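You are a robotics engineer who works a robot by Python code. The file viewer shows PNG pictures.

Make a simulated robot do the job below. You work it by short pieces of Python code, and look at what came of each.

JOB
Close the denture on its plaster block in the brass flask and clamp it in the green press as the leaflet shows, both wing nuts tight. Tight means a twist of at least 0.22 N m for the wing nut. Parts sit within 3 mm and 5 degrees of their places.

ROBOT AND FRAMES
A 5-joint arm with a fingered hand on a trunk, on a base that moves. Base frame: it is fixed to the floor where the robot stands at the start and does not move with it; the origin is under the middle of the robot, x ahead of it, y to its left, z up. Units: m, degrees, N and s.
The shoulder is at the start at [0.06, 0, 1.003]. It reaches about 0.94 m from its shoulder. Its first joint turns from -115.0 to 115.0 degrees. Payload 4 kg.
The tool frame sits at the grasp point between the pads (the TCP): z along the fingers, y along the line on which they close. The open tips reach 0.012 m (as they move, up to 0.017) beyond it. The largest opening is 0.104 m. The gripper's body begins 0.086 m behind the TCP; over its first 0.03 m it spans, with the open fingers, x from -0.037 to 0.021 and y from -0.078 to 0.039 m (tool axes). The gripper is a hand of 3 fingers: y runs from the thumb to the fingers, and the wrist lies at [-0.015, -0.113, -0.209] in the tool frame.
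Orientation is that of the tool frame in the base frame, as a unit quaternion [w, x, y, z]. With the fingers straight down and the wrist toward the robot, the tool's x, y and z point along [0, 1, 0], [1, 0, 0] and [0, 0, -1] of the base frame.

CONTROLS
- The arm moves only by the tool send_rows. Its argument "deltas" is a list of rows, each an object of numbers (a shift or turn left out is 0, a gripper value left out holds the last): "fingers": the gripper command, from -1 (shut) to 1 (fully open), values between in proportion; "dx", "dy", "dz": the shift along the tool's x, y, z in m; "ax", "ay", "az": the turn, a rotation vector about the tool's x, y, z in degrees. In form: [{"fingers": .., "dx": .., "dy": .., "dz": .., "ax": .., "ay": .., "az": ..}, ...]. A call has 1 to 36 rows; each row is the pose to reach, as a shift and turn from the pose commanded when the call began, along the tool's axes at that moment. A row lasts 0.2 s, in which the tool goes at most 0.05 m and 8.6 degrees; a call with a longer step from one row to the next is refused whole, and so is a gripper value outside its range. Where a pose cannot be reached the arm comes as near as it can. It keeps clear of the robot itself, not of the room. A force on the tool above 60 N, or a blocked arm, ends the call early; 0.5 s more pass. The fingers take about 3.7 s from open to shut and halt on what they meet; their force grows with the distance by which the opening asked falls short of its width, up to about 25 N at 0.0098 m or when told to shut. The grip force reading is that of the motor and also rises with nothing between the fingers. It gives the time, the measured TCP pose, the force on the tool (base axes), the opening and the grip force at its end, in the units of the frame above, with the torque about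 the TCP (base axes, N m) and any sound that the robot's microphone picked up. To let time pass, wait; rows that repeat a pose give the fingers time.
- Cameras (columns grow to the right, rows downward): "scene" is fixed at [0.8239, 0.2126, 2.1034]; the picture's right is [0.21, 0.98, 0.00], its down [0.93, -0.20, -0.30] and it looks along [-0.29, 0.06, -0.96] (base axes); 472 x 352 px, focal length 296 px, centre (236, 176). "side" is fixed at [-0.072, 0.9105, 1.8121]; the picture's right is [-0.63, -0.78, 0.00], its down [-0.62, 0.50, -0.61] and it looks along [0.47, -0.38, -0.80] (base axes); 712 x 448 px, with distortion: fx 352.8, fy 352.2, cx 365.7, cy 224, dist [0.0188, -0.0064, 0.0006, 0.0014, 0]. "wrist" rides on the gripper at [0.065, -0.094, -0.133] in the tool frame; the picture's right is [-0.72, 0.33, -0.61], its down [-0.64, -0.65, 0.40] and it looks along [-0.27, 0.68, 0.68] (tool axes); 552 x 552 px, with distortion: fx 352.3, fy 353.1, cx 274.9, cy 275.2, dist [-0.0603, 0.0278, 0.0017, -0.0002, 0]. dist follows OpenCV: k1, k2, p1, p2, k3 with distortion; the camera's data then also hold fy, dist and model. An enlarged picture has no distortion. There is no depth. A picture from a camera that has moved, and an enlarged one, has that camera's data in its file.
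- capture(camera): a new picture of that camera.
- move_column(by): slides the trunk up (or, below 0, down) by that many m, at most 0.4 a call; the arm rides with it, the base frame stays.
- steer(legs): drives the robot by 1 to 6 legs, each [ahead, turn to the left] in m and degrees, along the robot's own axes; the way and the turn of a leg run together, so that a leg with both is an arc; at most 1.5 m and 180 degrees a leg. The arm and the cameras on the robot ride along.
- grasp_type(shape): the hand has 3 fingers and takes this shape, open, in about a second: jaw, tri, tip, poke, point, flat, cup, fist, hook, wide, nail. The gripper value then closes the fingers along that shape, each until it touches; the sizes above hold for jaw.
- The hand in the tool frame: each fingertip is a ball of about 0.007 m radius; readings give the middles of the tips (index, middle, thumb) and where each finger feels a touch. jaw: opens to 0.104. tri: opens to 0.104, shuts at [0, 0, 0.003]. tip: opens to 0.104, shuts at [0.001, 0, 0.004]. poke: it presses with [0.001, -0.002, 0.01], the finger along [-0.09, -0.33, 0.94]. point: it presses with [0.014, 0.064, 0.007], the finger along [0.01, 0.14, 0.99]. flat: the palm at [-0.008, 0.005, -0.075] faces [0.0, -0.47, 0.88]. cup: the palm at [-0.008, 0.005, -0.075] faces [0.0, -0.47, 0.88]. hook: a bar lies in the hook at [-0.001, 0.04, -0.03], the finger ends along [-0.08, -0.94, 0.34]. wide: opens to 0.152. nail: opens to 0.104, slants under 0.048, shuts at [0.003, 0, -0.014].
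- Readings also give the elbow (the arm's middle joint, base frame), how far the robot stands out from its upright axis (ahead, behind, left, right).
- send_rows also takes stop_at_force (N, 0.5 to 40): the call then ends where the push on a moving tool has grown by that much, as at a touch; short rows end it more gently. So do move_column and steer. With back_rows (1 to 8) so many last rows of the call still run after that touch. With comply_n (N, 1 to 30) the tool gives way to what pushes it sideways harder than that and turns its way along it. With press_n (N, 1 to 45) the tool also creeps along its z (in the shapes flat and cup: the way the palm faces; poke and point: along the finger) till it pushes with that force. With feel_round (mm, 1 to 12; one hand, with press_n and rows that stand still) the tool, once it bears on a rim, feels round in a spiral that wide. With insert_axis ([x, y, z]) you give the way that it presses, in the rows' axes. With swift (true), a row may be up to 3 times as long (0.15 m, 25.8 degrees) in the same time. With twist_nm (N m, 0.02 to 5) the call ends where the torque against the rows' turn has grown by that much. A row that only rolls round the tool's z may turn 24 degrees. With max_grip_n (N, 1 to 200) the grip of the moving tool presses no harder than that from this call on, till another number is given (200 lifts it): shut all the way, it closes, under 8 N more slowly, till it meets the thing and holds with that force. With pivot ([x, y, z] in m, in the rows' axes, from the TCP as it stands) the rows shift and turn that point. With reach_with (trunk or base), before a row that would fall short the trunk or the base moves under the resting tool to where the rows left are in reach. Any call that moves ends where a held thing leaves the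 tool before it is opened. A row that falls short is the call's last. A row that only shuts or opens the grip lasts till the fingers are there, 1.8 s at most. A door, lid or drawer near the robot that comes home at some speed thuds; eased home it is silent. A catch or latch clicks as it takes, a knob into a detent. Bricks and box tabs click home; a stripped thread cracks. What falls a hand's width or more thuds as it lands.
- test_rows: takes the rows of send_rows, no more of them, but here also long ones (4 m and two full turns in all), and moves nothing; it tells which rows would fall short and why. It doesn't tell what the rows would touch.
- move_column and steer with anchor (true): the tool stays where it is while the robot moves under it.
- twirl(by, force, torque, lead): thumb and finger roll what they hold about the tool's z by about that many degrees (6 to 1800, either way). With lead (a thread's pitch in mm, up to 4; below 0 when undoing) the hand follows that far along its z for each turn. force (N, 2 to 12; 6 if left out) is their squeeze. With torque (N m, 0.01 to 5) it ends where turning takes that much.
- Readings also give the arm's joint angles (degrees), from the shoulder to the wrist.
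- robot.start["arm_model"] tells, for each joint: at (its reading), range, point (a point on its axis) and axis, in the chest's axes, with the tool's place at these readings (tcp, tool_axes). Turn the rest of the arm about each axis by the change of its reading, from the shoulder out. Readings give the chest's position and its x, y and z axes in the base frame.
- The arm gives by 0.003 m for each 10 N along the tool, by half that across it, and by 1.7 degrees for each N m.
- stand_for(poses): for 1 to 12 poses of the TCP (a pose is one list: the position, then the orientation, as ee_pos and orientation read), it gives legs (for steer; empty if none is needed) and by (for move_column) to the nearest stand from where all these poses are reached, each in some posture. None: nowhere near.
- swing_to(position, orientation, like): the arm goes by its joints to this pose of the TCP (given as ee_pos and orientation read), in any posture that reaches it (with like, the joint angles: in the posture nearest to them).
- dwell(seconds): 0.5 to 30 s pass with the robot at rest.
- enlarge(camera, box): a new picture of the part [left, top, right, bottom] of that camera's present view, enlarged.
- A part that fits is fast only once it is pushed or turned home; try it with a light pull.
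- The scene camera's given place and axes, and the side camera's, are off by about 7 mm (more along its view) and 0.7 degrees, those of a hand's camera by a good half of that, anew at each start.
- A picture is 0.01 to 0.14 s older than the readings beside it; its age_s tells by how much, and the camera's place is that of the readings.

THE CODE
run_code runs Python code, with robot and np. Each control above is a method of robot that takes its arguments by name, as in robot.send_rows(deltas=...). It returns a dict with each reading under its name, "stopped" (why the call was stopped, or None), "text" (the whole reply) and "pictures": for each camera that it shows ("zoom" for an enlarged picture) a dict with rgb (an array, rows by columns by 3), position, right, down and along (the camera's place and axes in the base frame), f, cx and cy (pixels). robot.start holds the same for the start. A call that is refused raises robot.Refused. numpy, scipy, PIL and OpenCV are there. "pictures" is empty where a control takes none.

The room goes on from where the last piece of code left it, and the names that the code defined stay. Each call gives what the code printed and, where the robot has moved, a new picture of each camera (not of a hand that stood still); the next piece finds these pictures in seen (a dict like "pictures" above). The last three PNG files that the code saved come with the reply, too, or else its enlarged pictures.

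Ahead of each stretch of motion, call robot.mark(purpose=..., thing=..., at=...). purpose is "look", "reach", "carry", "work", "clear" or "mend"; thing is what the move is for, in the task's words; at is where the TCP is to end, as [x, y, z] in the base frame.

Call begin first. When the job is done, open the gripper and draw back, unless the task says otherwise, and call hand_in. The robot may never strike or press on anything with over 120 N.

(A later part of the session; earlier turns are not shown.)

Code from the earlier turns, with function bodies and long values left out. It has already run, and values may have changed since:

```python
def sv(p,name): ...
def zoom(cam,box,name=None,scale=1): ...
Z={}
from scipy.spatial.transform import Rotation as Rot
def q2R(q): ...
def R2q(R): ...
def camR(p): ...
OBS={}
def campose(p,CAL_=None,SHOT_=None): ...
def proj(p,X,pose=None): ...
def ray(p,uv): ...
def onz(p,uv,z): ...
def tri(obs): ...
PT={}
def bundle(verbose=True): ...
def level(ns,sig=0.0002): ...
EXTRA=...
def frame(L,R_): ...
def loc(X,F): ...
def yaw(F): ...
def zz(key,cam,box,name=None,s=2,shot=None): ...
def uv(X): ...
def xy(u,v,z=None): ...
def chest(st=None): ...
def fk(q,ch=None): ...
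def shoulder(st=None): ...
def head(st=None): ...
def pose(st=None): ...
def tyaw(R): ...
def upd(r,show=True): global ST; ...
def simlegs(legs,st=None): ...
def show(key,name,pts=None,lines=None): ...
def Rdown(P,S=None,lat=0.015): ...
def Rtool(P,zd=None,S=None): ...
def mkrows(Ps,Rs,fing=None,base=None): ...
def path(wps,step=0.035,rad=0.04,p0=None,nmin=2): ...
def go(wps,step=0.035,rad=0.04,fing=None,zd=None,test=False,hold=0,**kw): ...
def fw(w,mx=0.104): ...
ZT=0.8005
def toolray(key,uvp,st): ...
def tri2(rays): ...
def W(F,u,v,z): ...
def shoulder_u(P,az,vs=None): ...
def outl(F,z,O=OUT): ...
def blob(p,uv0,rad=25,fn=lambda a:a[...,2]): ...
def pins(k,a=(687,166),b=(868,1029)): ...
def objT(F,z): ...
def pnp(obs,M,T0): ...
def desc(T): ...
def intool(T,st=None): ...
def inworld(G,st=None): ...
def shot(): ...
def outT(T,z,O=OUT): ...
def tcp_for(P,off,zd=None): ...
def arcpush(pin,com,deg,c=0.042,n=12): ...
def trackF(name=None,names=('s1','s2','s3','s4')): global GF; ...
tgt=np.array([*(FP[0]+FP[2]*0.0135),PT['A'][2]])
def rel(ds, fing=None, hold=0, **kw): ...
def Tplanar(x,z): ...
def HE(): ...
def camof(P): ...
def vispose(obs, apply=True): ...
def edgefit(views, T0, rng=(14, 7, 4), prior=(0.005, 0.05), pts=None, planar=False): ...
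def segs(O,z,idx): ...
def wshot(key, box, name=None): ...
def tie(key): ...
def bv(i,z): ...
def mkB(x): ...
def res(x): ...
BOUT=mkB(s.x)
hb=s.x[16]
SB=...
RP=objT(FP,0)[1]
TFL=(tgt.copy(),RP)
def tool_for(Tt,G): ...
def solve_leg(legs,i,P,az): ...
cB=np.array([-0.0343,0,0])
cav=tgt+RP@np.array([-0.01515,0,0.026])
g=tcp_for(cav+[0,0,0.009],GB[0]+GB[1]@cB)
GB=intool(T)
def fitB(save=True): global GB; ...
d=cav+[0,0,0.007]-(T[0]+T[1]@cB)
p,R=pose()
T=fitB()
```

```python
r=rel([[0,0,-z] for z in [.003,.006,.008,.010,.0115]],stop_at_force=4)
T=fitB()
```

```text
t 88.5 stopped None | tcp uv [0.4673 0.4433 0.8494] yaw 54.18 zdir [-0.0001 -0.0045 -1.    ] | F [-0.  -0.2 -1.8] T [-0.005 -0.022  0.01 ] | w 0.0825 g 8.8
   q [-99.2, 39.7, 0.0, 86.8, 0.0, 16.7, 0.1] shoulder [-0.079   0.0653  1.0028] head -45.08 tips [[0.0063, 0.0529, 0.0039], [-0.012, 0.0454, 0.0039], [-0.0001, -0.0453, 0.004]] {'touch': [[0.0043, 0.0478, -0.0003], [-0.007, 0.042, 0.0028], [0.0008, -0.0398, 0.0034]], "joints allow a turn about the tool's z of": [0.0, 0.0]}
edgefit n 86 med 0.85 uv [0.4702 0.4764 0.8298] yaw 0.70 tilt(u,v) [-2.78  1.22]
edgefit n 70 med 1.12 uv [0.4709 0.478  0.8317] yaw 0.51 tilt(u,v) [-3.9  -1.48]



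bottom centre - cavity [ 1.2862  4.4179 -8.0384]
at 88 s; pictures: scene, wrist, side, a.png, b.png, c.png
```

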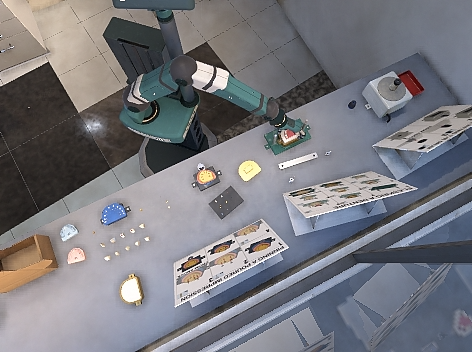

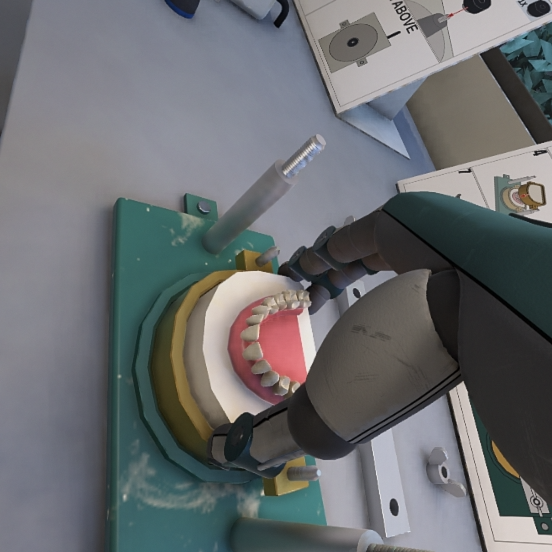

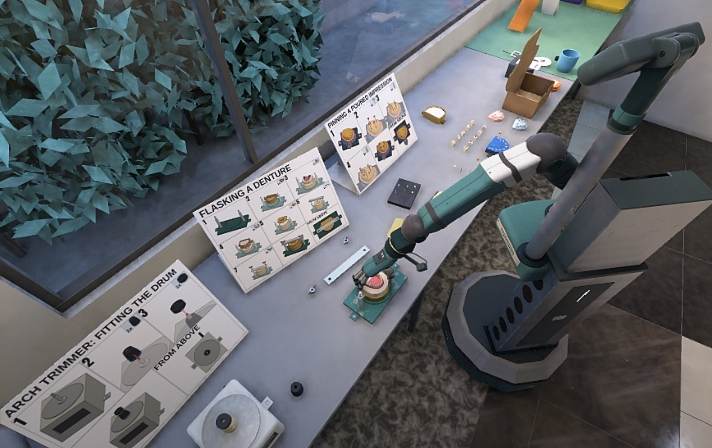

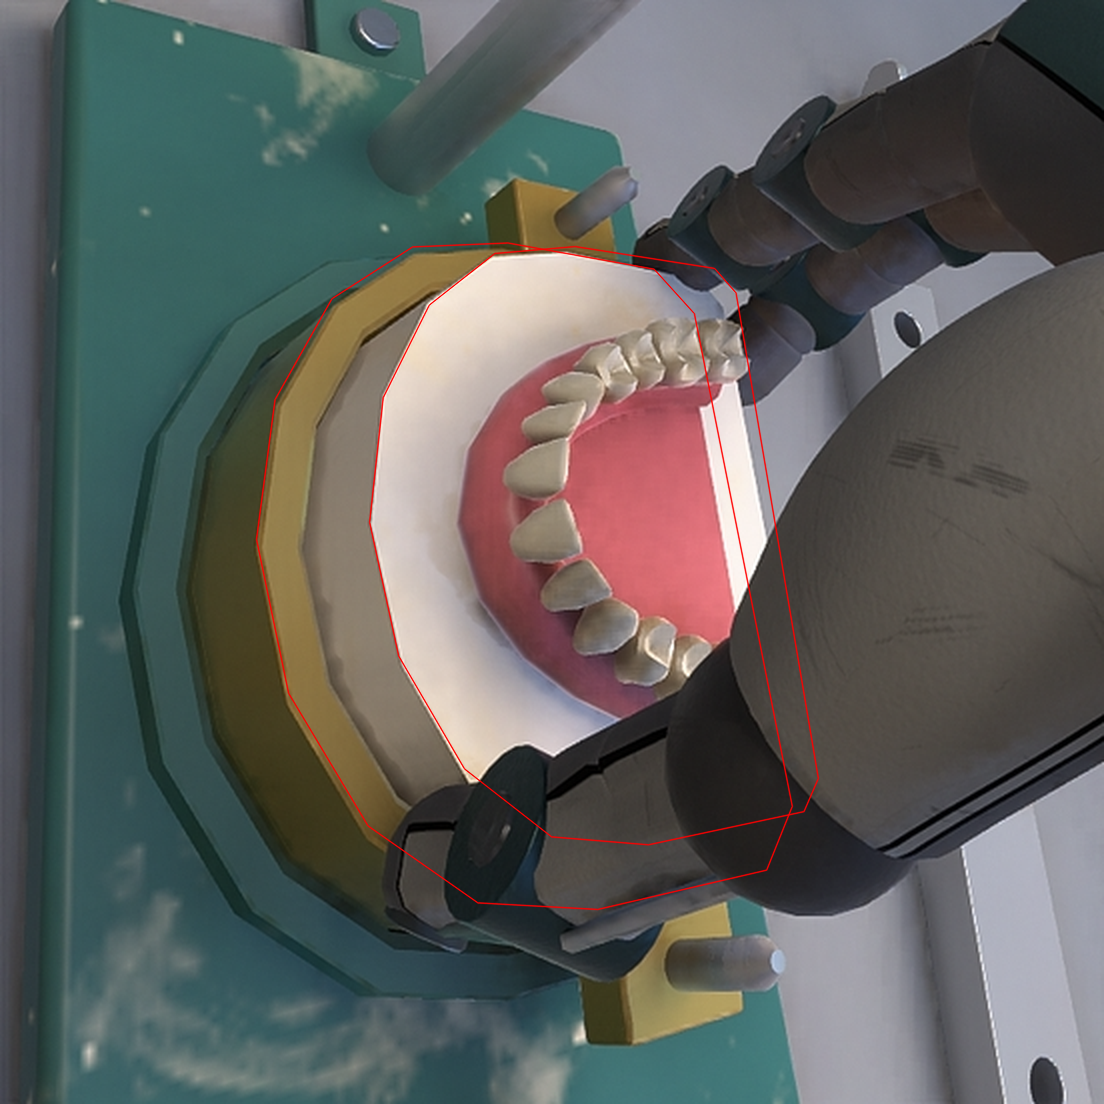

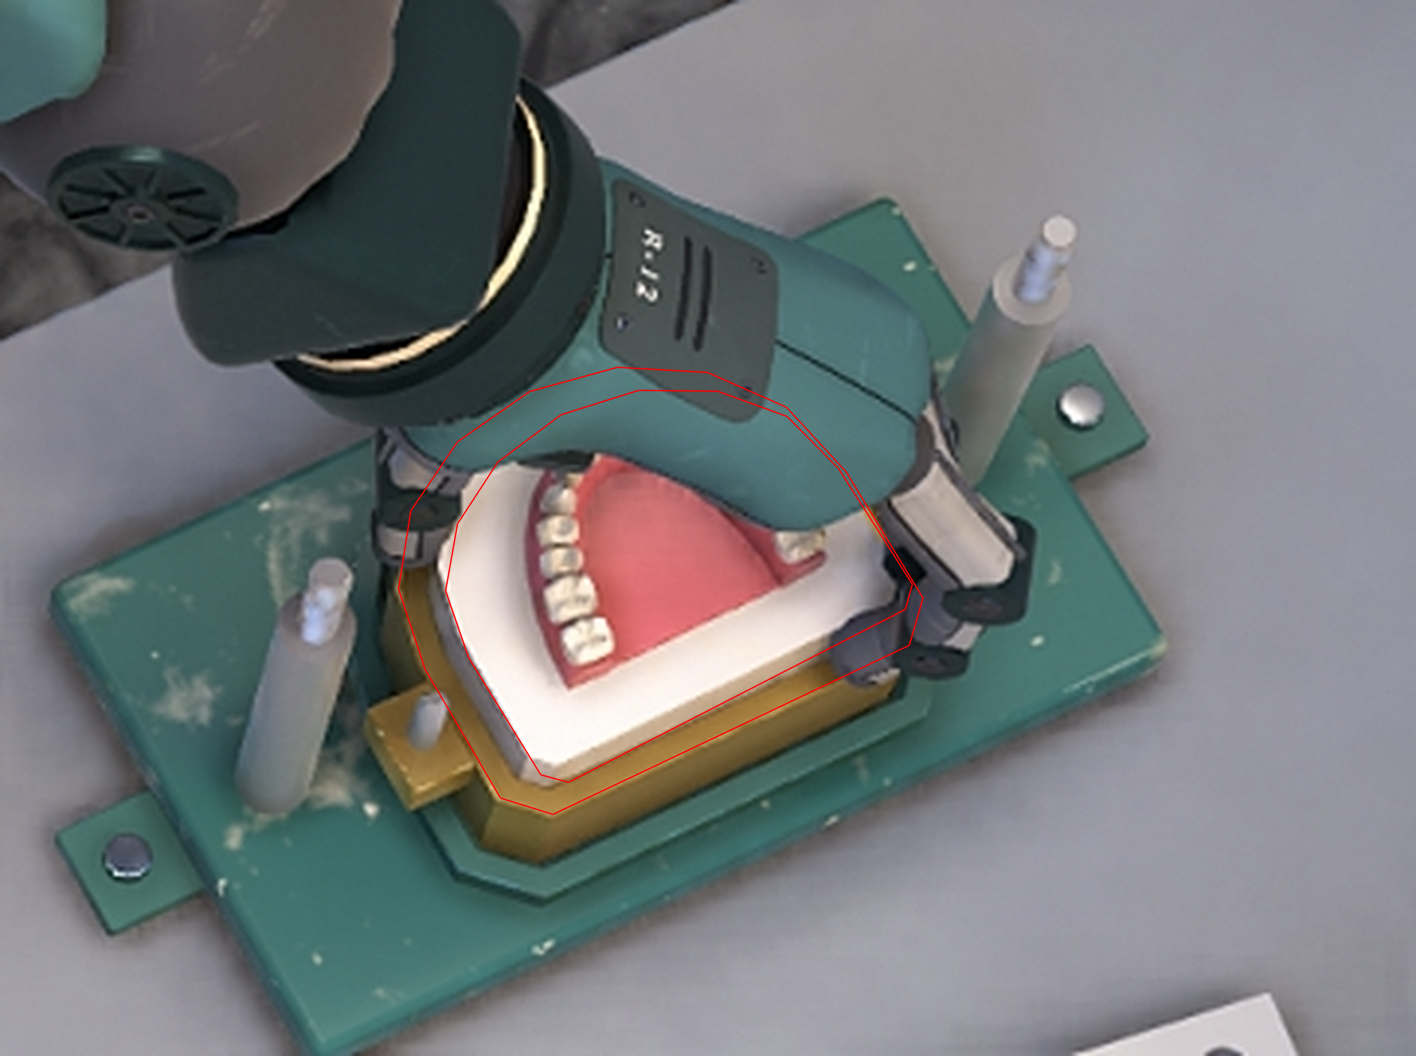

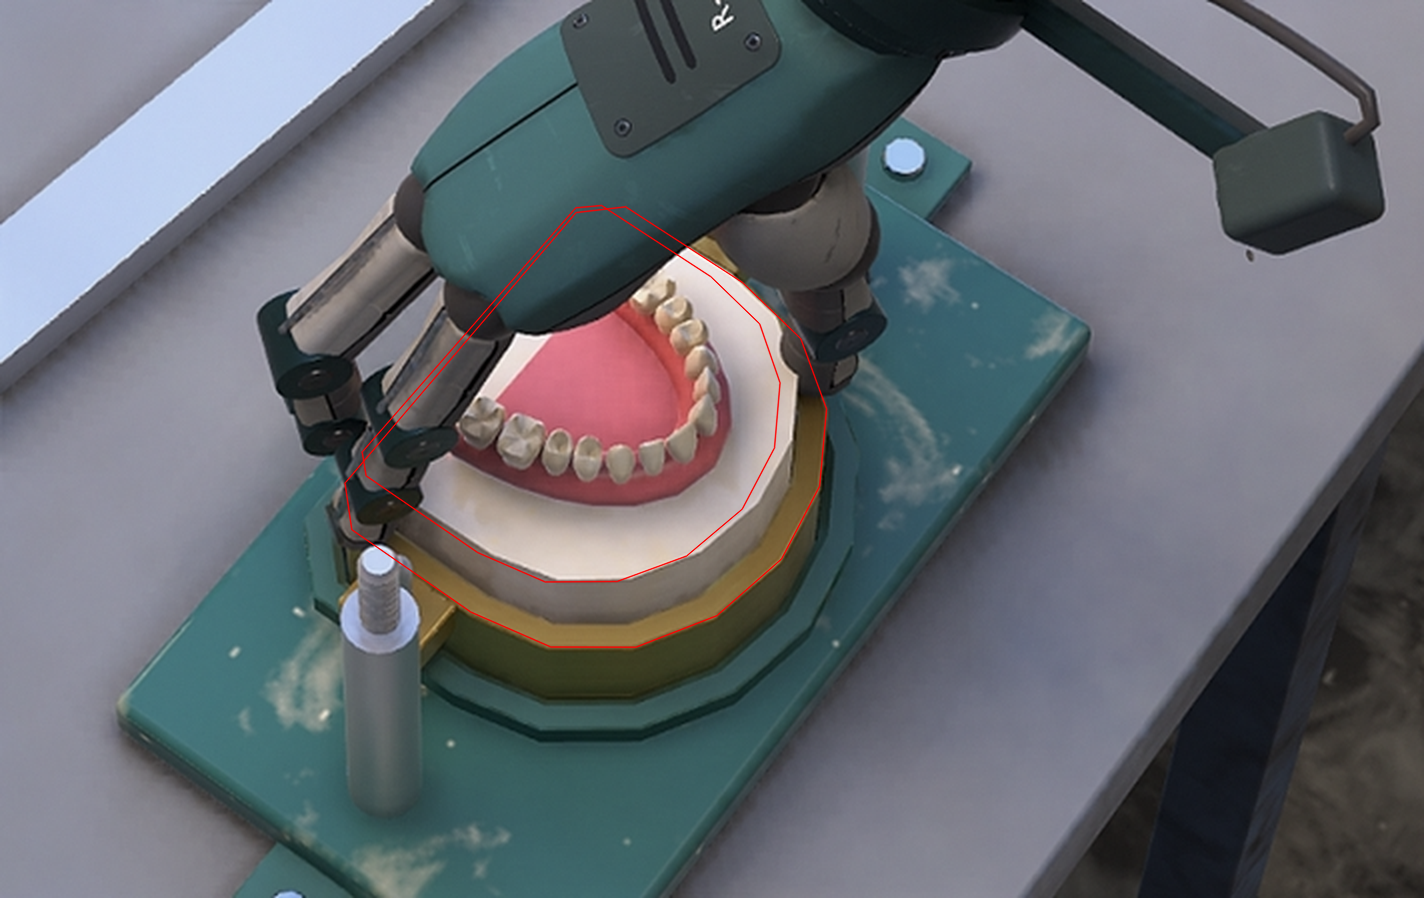

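```python
robot.mark(purpose='clear',thing='denture on its plaster block',at=(pose()[0]+[0,0,0.09]).tolist())
r=upd(robot.send_rows(deltas=[dict(dz=0.0008),dict(dz=0.0008,fingers=fw(0.098,0.152))]))
wshot('t',[100,200,410,510],'a.png'); zz('t2','scene',[262,110,322,155],'b.png',3); zz('t3','side',[335,255,430,315],'c.png',2)
```

```text
t 90.0 stopped None | tcp uv [0.4677 0.4435 0.8491] yaw 54.18 zdir [-0.0001 -0.0045 -1.    ] | F [ 0.  -0.5 -0.2] T [ 0.022  0.036 -0.02 ] | w 0.0965 g 0.1
   q [-99.2, 39.8, 0.0, 86.7, 0.0, 16.7, 0.1] shoulder [-0.0791  0.0652  1.0028] head -45.08 tips [[0.006, 0.0562, 0.0035], [-0.0109, 0.0557, 0.0042], [-0.0006, -0.0575, 0.0024]] {"joints allow a turn about the tool's z of": [0.0, 0.0]}
at 90 s; pictures: scene, wrist, side, a.png, b.png, c.png
```

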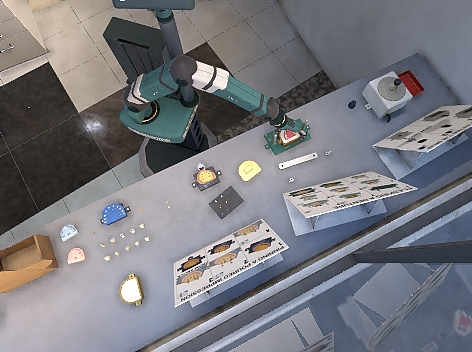

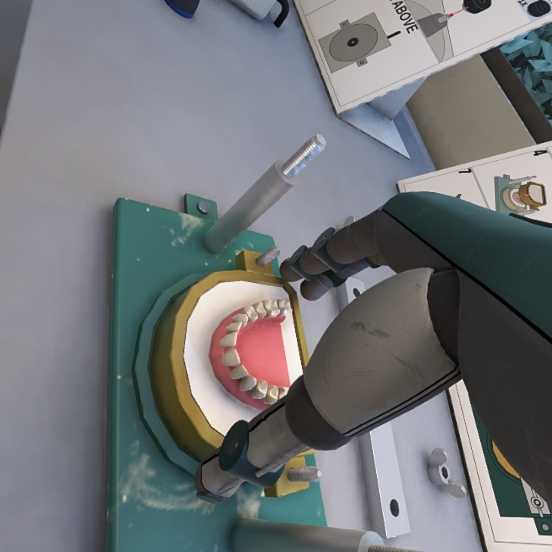

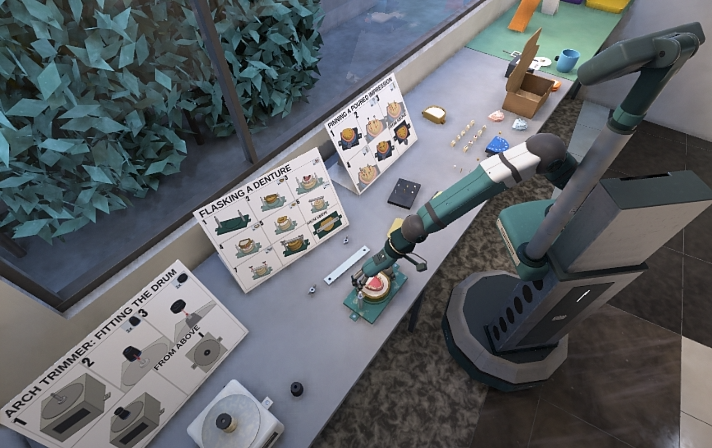

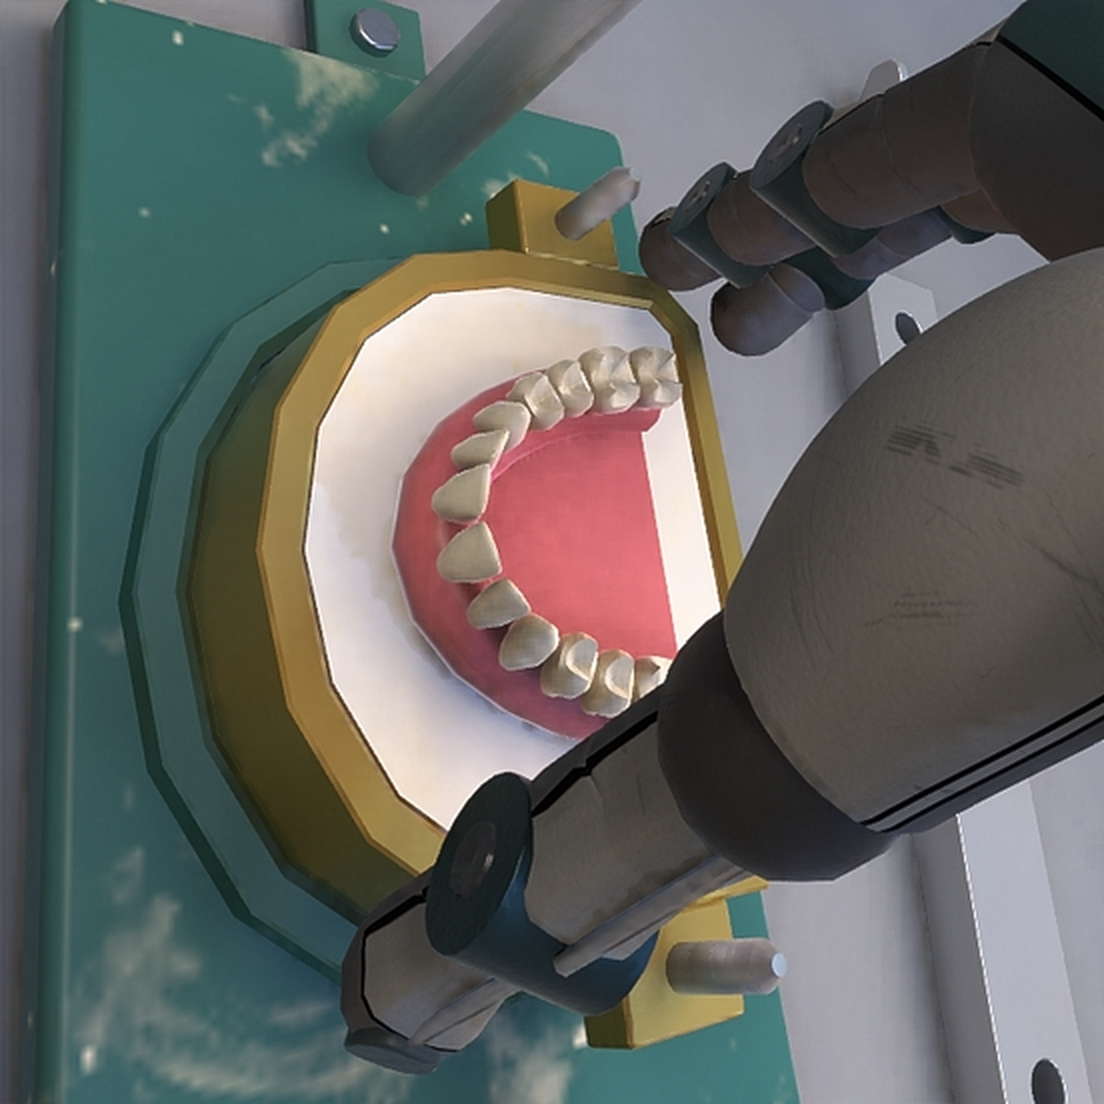

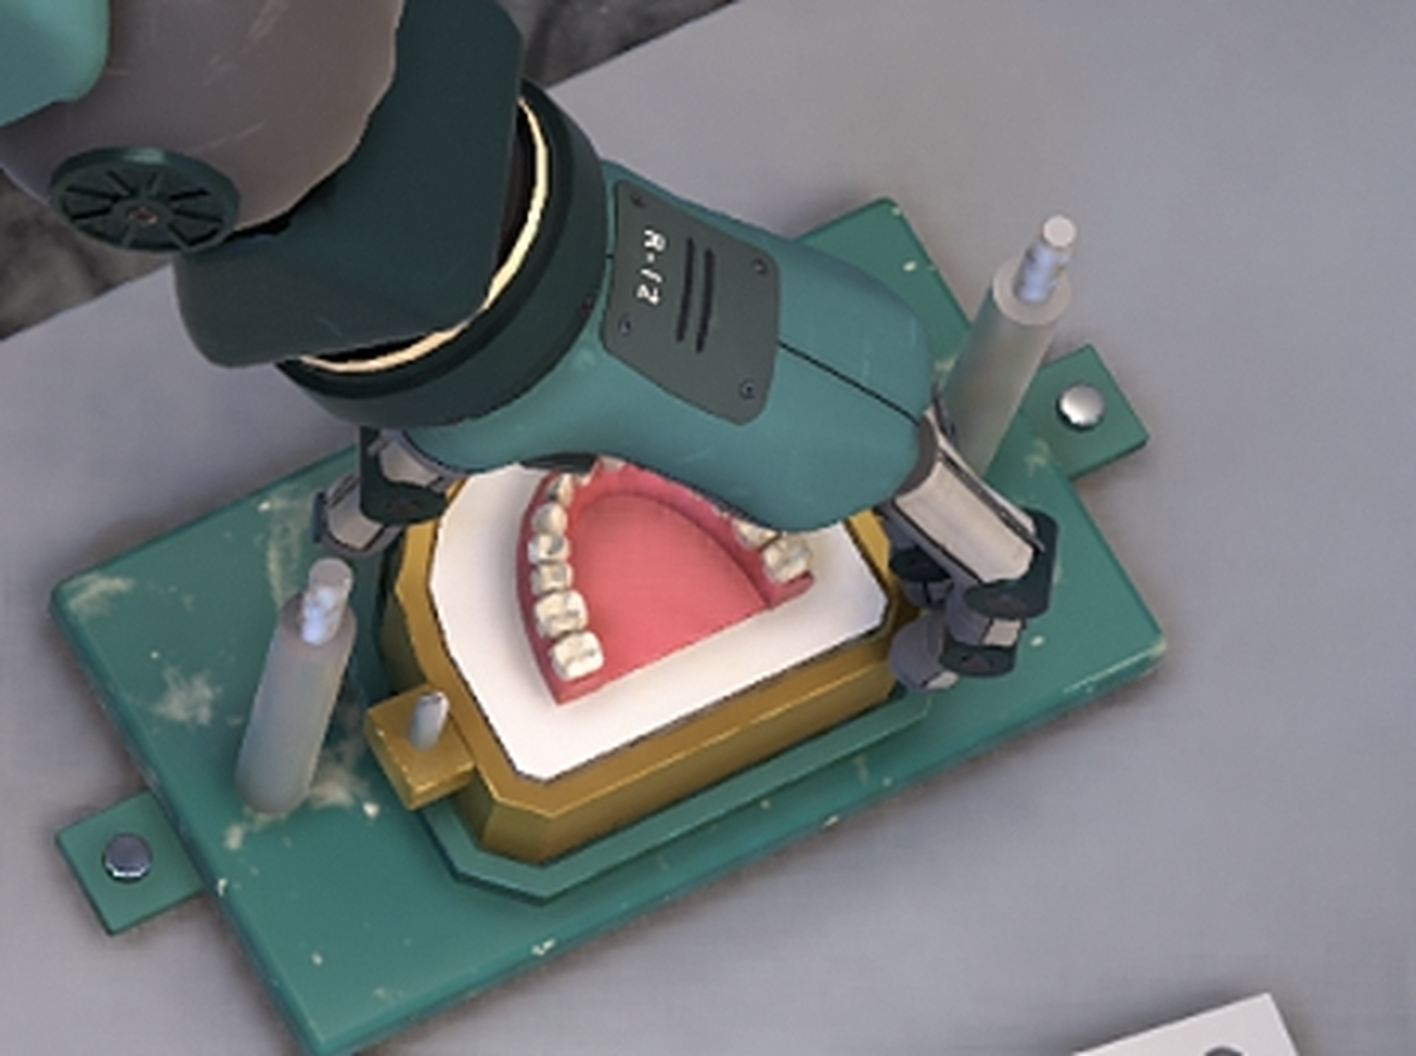

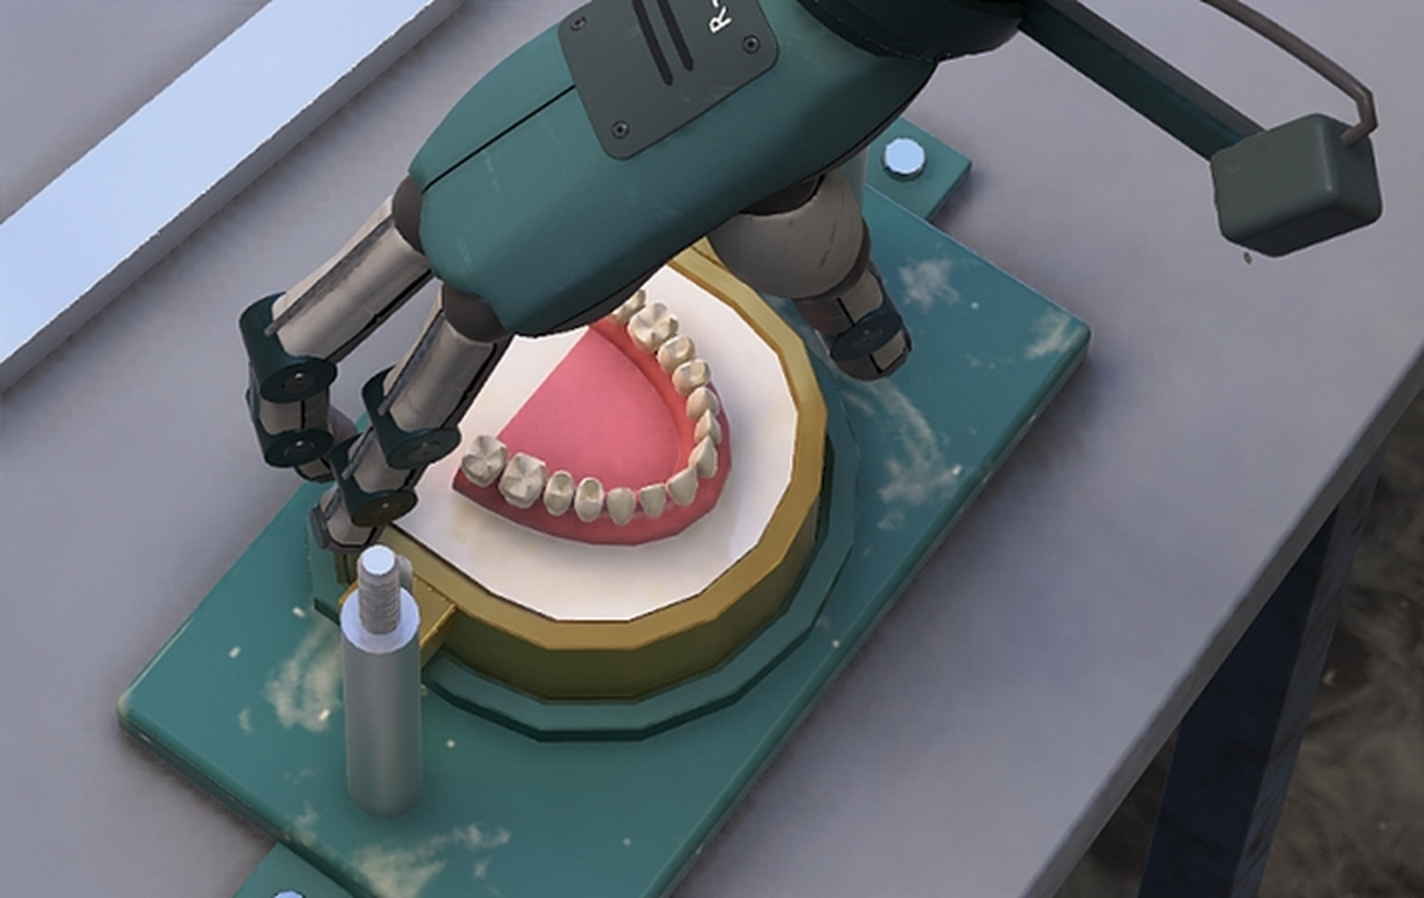

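```python
p,_=pose()
r=go([p+[0,0,0.10],xy(0.17,0.585,0.94)],step=0.04,rad=0.025,fing=fw(0.104,0.152))
zr=np.mean([PT[n][2] for n in ['rc1','rc2','rc3']]); hr=0.032
r1=onz(Z['ring_sc'],(459.5,178.5),PT['rh1'][2]); r2=onz(Z['ring_sc'],(544.5,517),PT['rh1'][2]); TR=objT(frame(r1,r2),zr-hr); print(desc(TR),zr,PT['rh1'][2])
robot.mark(purpose='reach',thing='upper ring of the brass flask',at=(TR[0]+[0,0,0.03]).tolist())
legs=[[0.02,-35],[0.19,0]]; print(simlegs(legs))
r=upd(robot.steer(legs=legs))
wshot('t',[130,170,400,440]); show('t','a.png',None,[outT(TR,hr)])
zz('t2','scene',[262,110,322,155],None,3); show('t2','b.png',None,[outT((tgt+RP@np.array([0.0191,0,0]),RP),0.026,BOUT)])
zz('t3','scene',[70,215,210,320],'c.png',3)
```

```text
t 92.9 stopped None | tcp uv [0.1719 0.584  0.9404] yaw 24.06 zdir [ 0.0074  0.0036 -1.    ] | F [ 0.1 -0.2 -0.1] T [0.041 0.    0.02 ] | w 0.0983 g 0.0
   q [-69.5, 18.7, 0.0, 104.4, 0.0, 19.7, 0.4] shoulder [-0.0792  0.0652  1.0028] head -45.08 tips [[0.0071, 0.0576, 0.0034], [-0.0106, 0.0592, 0.0041], [0.0, -0.0589, 0.0004]] {"joints allow a turn about the tool's z of": [0.0, 0.0]}
uv [-0.4235  0.7536  0.7989] yaw 83.64 tilt(u,v) [0. 0.] 0.8308608493649094 0.8113433212318643
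(array([-0.2413,  0.0646]), array([-0.3004,  0.075 ]), np.float64(-80.0821074911209))
t 96.5 stopped None | tcp uv [-0.3927  0.6429  0.9413] yaw -10.90 zdir [ 0.0021  0.0034 -1.    ] | F [-0.8 -0.5  0. ] T [ 0.031  0.039 -0.03 ] | w 0.0983 g 0.0
   q [-69.4, 18.7, 0.0, 104.3, 0.0, 19.7, 0.3] shoulder [-0.3003  0.0749  1.0029] head -80.15 tips [[0.0071, 0.0576, 0.0034], [-0.0106, 0.0592, 0.0041], [0.0, -0.0589, 0.0004]] {}
at 97 s; pictures: scene, wrist, side, a.png, b.png, c.png
```

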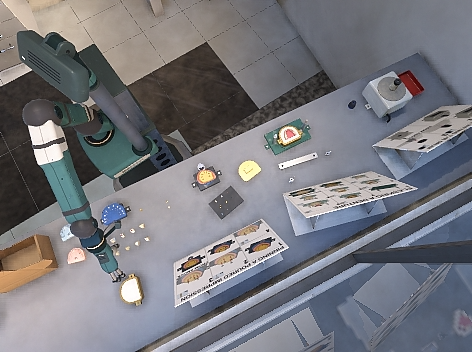

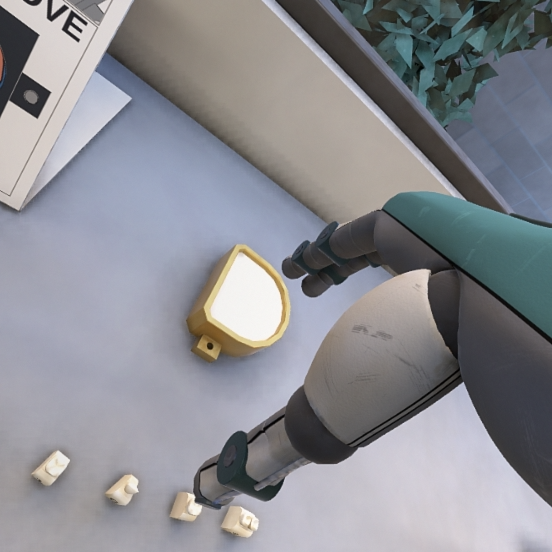

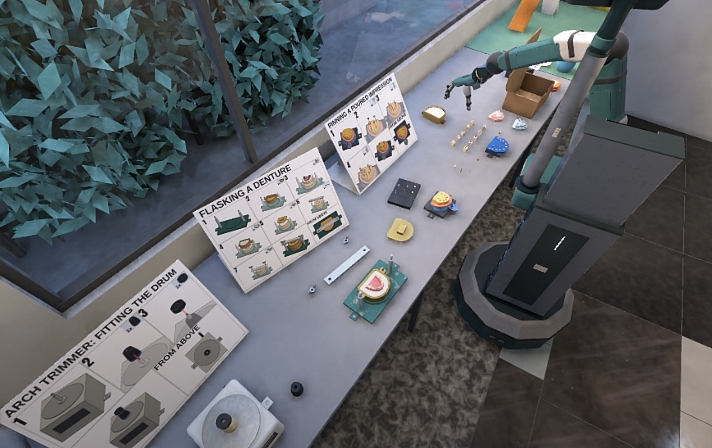

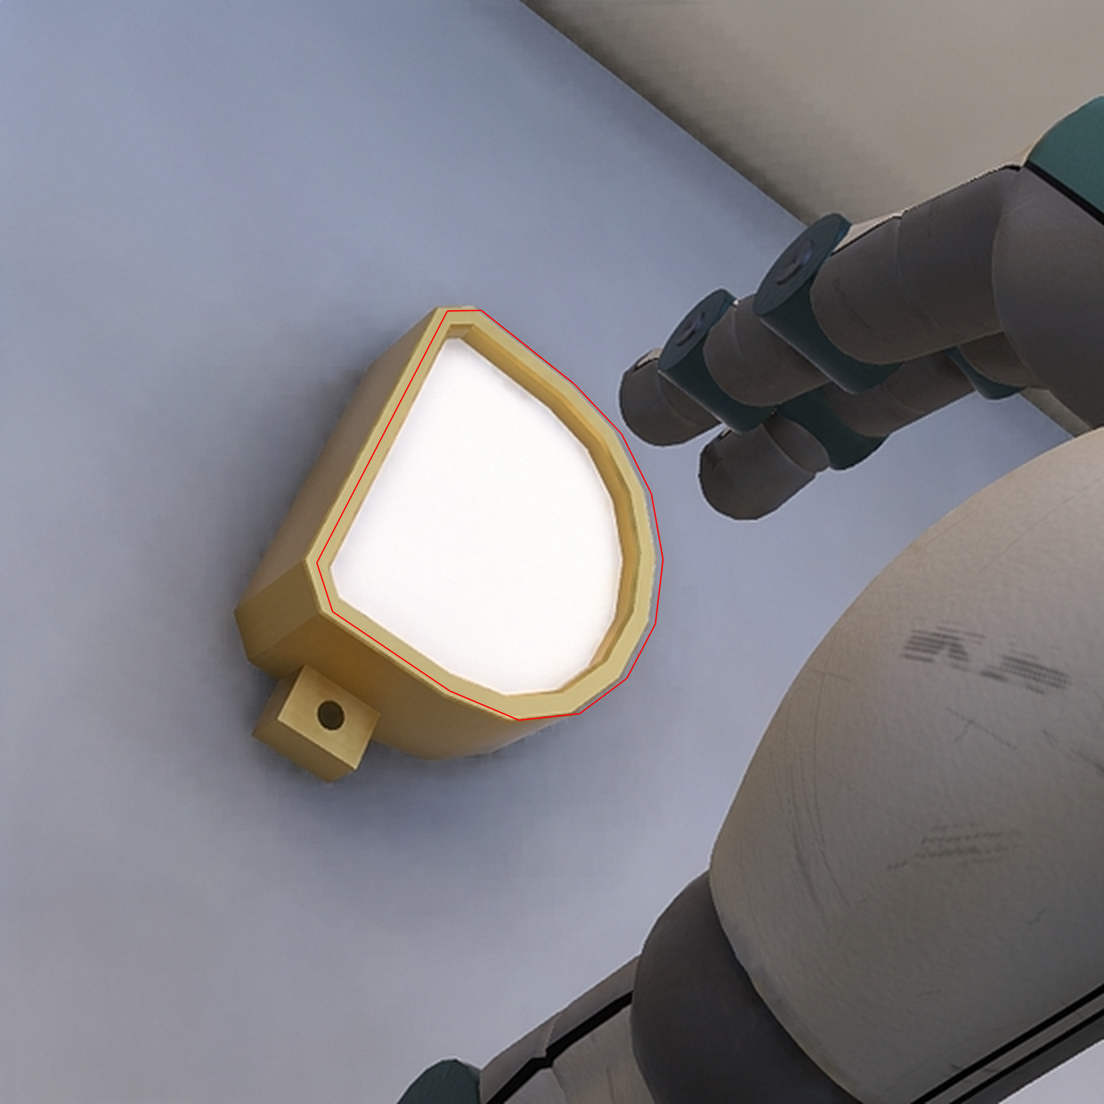

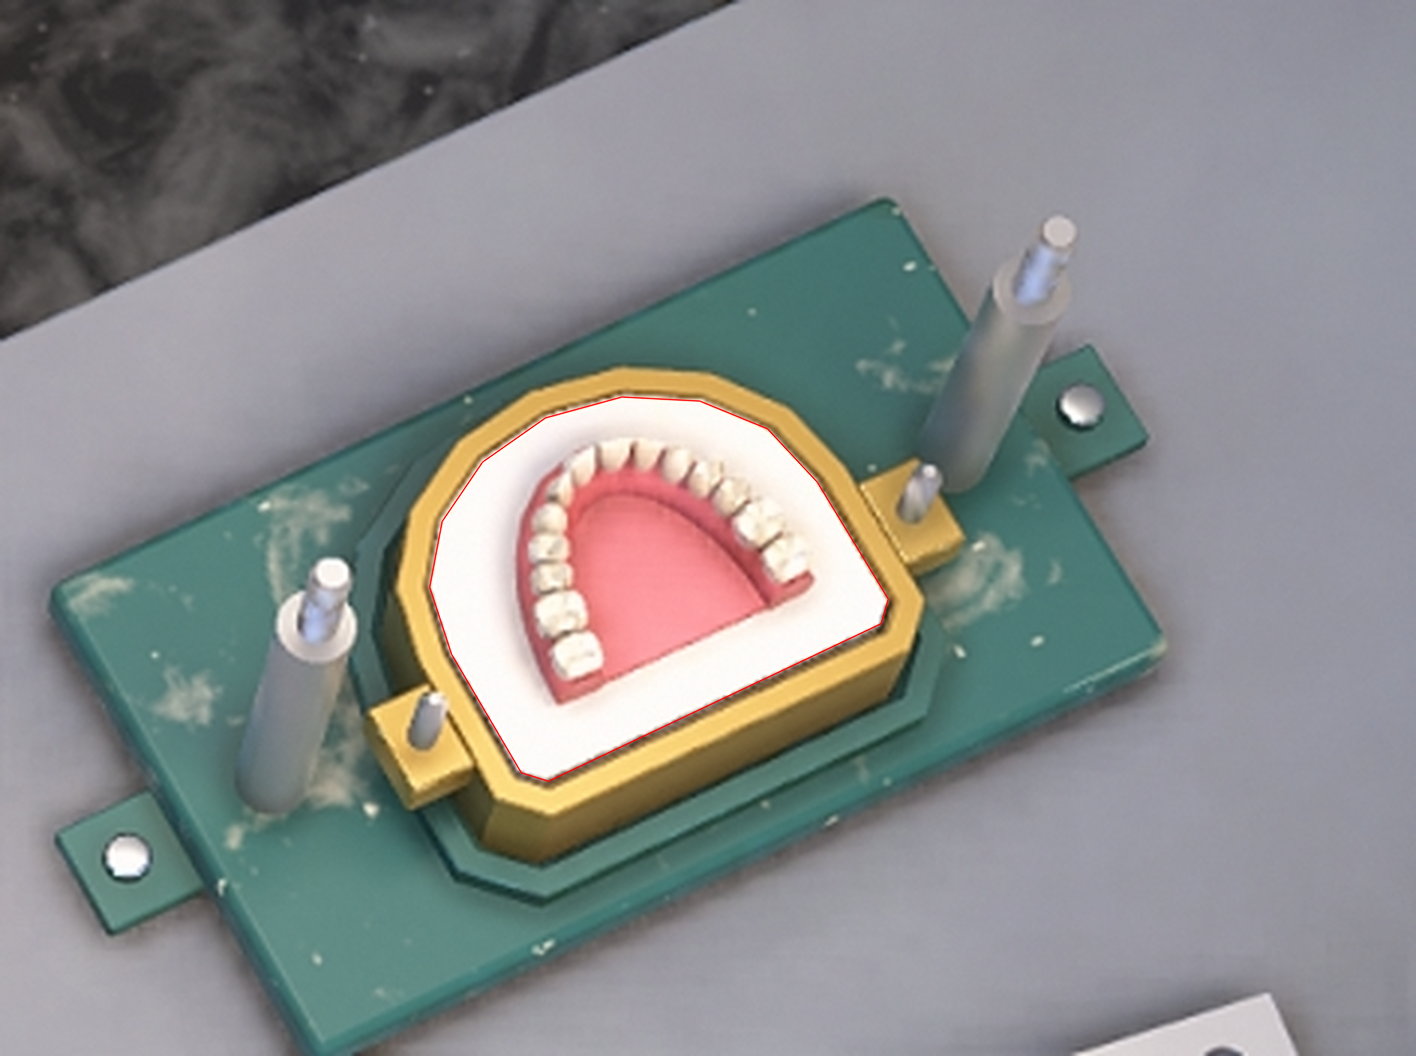

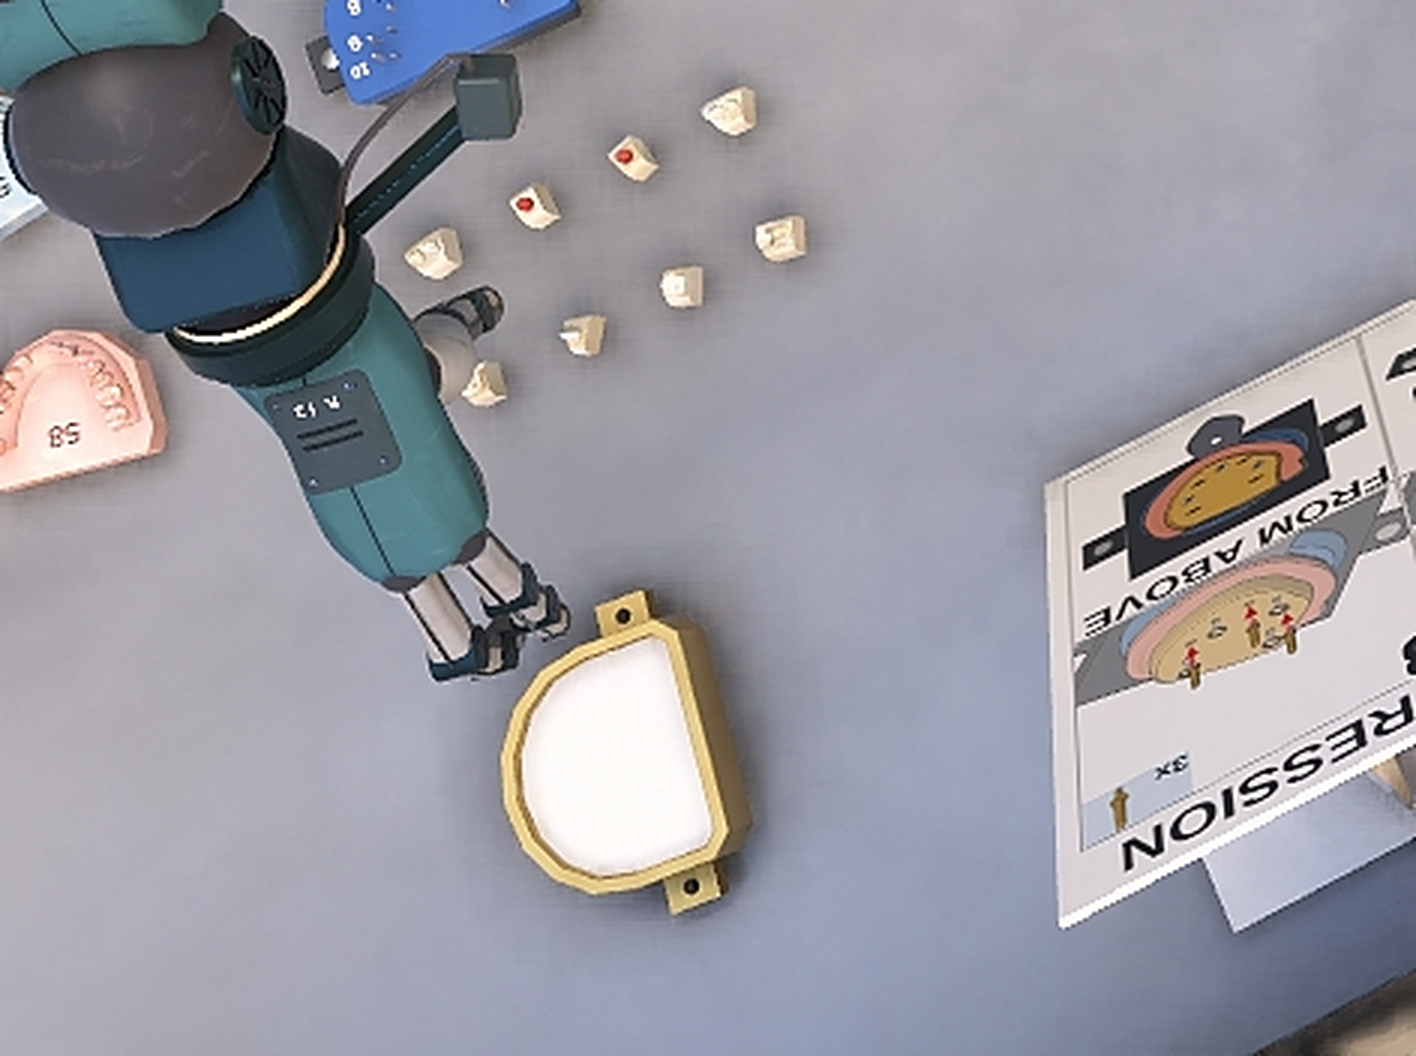

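```python
Z['ring_w']=Z['t']; OBS['ring_w']=dict(rc1=(307,559),rc3=(321,609),rc2=(439,307),rh1=(330,715))
EXTRA+= [level(['scrL','scr3','scr4'],0.0003)]
old=tgt.copy(); bundle(False)
for n in ['studL','studR','A','rc1','rc2','rh1','scrL','scr3','scr4']: print(n,uv(PT[n]))
FP=frame(PT['studL'],PT['studR']); RP=objT(FP,0)[1]; tgt=np.array([*(FP[0]+FP[2]*0.0135),PT['A'][2]]); TFL=(tgt.copy(),RP); print((tgt-old)*1000)
print('wall',uv(onz(Z['ring_w'],(525,1),ZT)),uv(onz(Z['ring_w'],(815,225),ZT)),'leaflet',uv(onz(Z['t3'],(1045,483),ZT)))
P=vispose([('t',PT[n],np.array(q)+.5) for n,q in OBS['ring_w'].items()])
zr=np.mean([PT[n][2] for n in ['rc1','rc2','rc3']])
r1=onz(Z['ring_sc'],(459.5,178.5),PT['rh1'][2]); r2=onz(Z['ring_sc'],(544.5,517),PT['rh1'][2]); hr=0.031; TR=objT(frame(r1,r2),zr-hr); print(desc(TR))
for q in [(305,666),(277,716),(357,768),(380,713)]: print(TR[1].T@(onz(Z['t'],q,PT['rh1'][2])-TR[0])*1000)
print('bottom corner',TR[1].T@(tri([(Z['t'],(234,612)),(Z['ring_si'],(756,657))])-TR[0])*1000)
THUMB=np.array([0,-0.059,0.0015])
def pitched(Q,off,deg):
    X=np.array(Q,float)
    for _ in range(4):
        R=Rdown(X)@Rot.from_rotvec([-np.radians(deg),0,0]).as_matrix(); X=np.array(Q)-R@off
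    return X,R
def arc(Q,icr,a0,a1,n):
    w=np.minimum(1,np.minimum(np.arange(1,n+1),np.arange(n,0,-1))/2.5); t=np.radians(a0+np.cumsum(w)/w.sum()*(a1-a0))
    return [icr+Rot.from_rotvec([0,0,x]).as_matrix()@(Q-icr) for x in t]
Q0=TR[0]+TR[1]@np.array([-0.0155,0.0575,0.011]); icr=TR[0]+TR[1]@np.array([-0.039,-0.033,0.011])
Qs=[Q0]+arc(Q0,icr,0,-103,8); PR=[pitched(Q,THUMB,22) for Q in Qs]; print(uv(Qs[-1]),uv(PR[-1][0]),uv(PR[-1][1][:,2]))
print(robot.test_rows(deltas=mkrows([a for a,b in PR],[b for a,b in PR]))['text'])
```

```text
studL [0.5473 0.4411 0.9115]
studR [0.3911 0.4408 0.9116]
A [0.4674 0.4661 0.8131]
rc1 [-0.3928  0.7165  0.8325]
rc2 [-0.4019  0.796   0.8326]
rh1 [-0.4167  0.6988  0.813 ]
scrL [0.5795 0.4408 0.8083]
scr3 [-0.3338  0.4256  0.808 ]
scr4 [-0.0238  0.4559  0.8081]
[ 0.0375 -0.1177  0.2678]
wall [-0.4064  0.9658  0.8005] [-0.542   0.9686  0.8005] leaflet [-0.2429  0.7271  0.8005]
vis tcp [-0.3941  0.6439  0.9416] yaw -10.93 zdir [ 0.0005  0.0041 -1.    ] rms 0.99
uv [-0.423   0.7534  0.8016] yaw 83.63 tilt(u,v) [0. 0.]
[10.3879 49.0739 11.4392]
[11.0199 62.1639 11.4392]
[-9.5723 62.3321 11.4392]
[-9.3495 48.6033 11.4392]
bottom corner [26.4175 40.4321 -0.8987]
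[-0.3879  0.834   0.8126] [-0.3951  0.8877  0.8361] [-0.0502  0.3712 -0.9272]
every row is in reach
fingertips at the last pose, as now bent (base frame): [[1.011, -0.152, 0.854], [1.015, -0.17, 0.854], [0.903, -0.172, 0.812]]
at 97 s; pictures: scene, wrist, side
```

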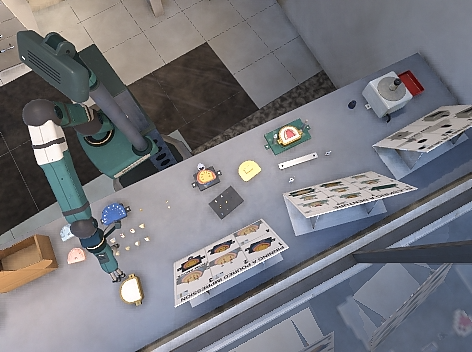

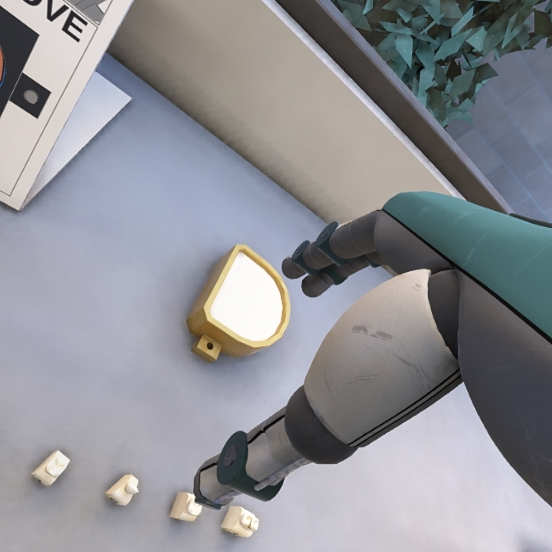

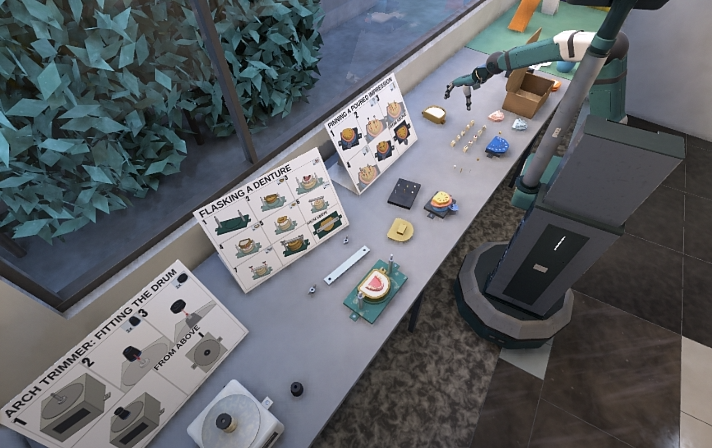

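```python
hr=0.032; TR=(np.array([*TR[0][:2],zr-hr]),TR[1]); THUMB=np.array([0,-0.0565,0.002])
def pushgeo(T): return T[0]+T[1]@np.array([-0.017,0.056,0.0103]),T[0]+T[1]@np.array([-0.0415,-0.034,0.0103])
Q0,icr=pushgeo(TR); Qa=TR[0]+TR[1]@np.array([-0.022,0.0585,0.0103])
Pa,Ra=pitched(Qa,THUMB,22)
robot.mark(purpose='reach',thing='upper ring of the brass flask',at=Pa.tolist())
Ps=path([Pa+[0,0,0.05],Pa],step=0.025,rad=0.035); n=len(Ps); z0=pose()[1]
Rs=[Rdown(P)@Rot.from_rotvec([-np.radians(22)*min(1,(i+1)/(0.65*n)),0,0]).as_matrix() for i,P in enumerate(Ps)]
r=upd(robot.send_rows(deltas=mkrows(Ps,Rs,fw(0.098,0.152))))
PR=[pitched(Q,THUMB,22) for Q in arc(Q0,icr,2.5,-60,11)]
robot.mark(purpose='work',thing='upper ring of the brass flask',at=PR[-1][0].tolist())
if np.linalg.norm(r['wrist_force'])<2.5:
    r=upd(robot.send_rows(deltas=mkrows([a for a,b in PR],[b for a,b in PR])))
Rz=Rot.from_rotvec([0,0,np.radians(-58)]).as_matrix(); Tg=(icr+Rz@(TR[0]-icr),Rz@TR[1])
wshot('t',[100,240,410,550]); show('t','a.png',None,[outT(Tg,hr)])
zz('t2','scene',[105,265,180,321],None,3); show('t2','b.png',None,[outT(Tg,hr)])
zz('t3','side',[395,90,465,135],None,2); show('t3','c.png',None,[outT(Tg,hr)])
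```

```text
t 98.8 stopped None | tcp uv [-0.4518  0.7432  0.8342] yaw -13.77 zdir [-0.0939  0.3656 -0.926 ] | F [-1.1 -0.3 -0.3] T [-0.019 -0.005  0.   ] | w 0.0983 g 0.1
   q [-66.2, 40.4, 0.0, 100.6, 0.0, -20.0, -0.2] shoulder [-0.3004  0.075   1.0029] head -80.13 tips [[0.0063, 0.0556, 0.0038], [-0.0107, 0.056, 0.0035], [-0.0002, -0.0569, 0.0016]] {"joints allow a turn about the tool's z of": [0.0, 0.0]}
t 101.5 stopped None | tcp uv [-0.3798  0.8216  0.833 ] yaw -7.72 zdir [-0.0414  0.3694 -0.9283] | F [ 0.8 -1.2 -0.5] T [-0.017  0.027 -0.04 ] | w 0.0934 g 0.1
   q [-72.9, 48.7, 0.0, 83.9, 0.0, -11.5, 0.4] shoulder [-0.3003  0.075   1.0029] head -80.13 tips [[0.0063, 0.0556, 0.0038], [-0.0107, 0.056, 0.0035], [0.0018, -0.0532, 0.003]] {'touch': [None, None, [-0.0033, -0.0496, 0.0052]], "joints allow a turn about the tool's z of": [0.0, 0.0]}
at 102 s; pictures: scene, wrist, side, a.png, b.png, c.png
```

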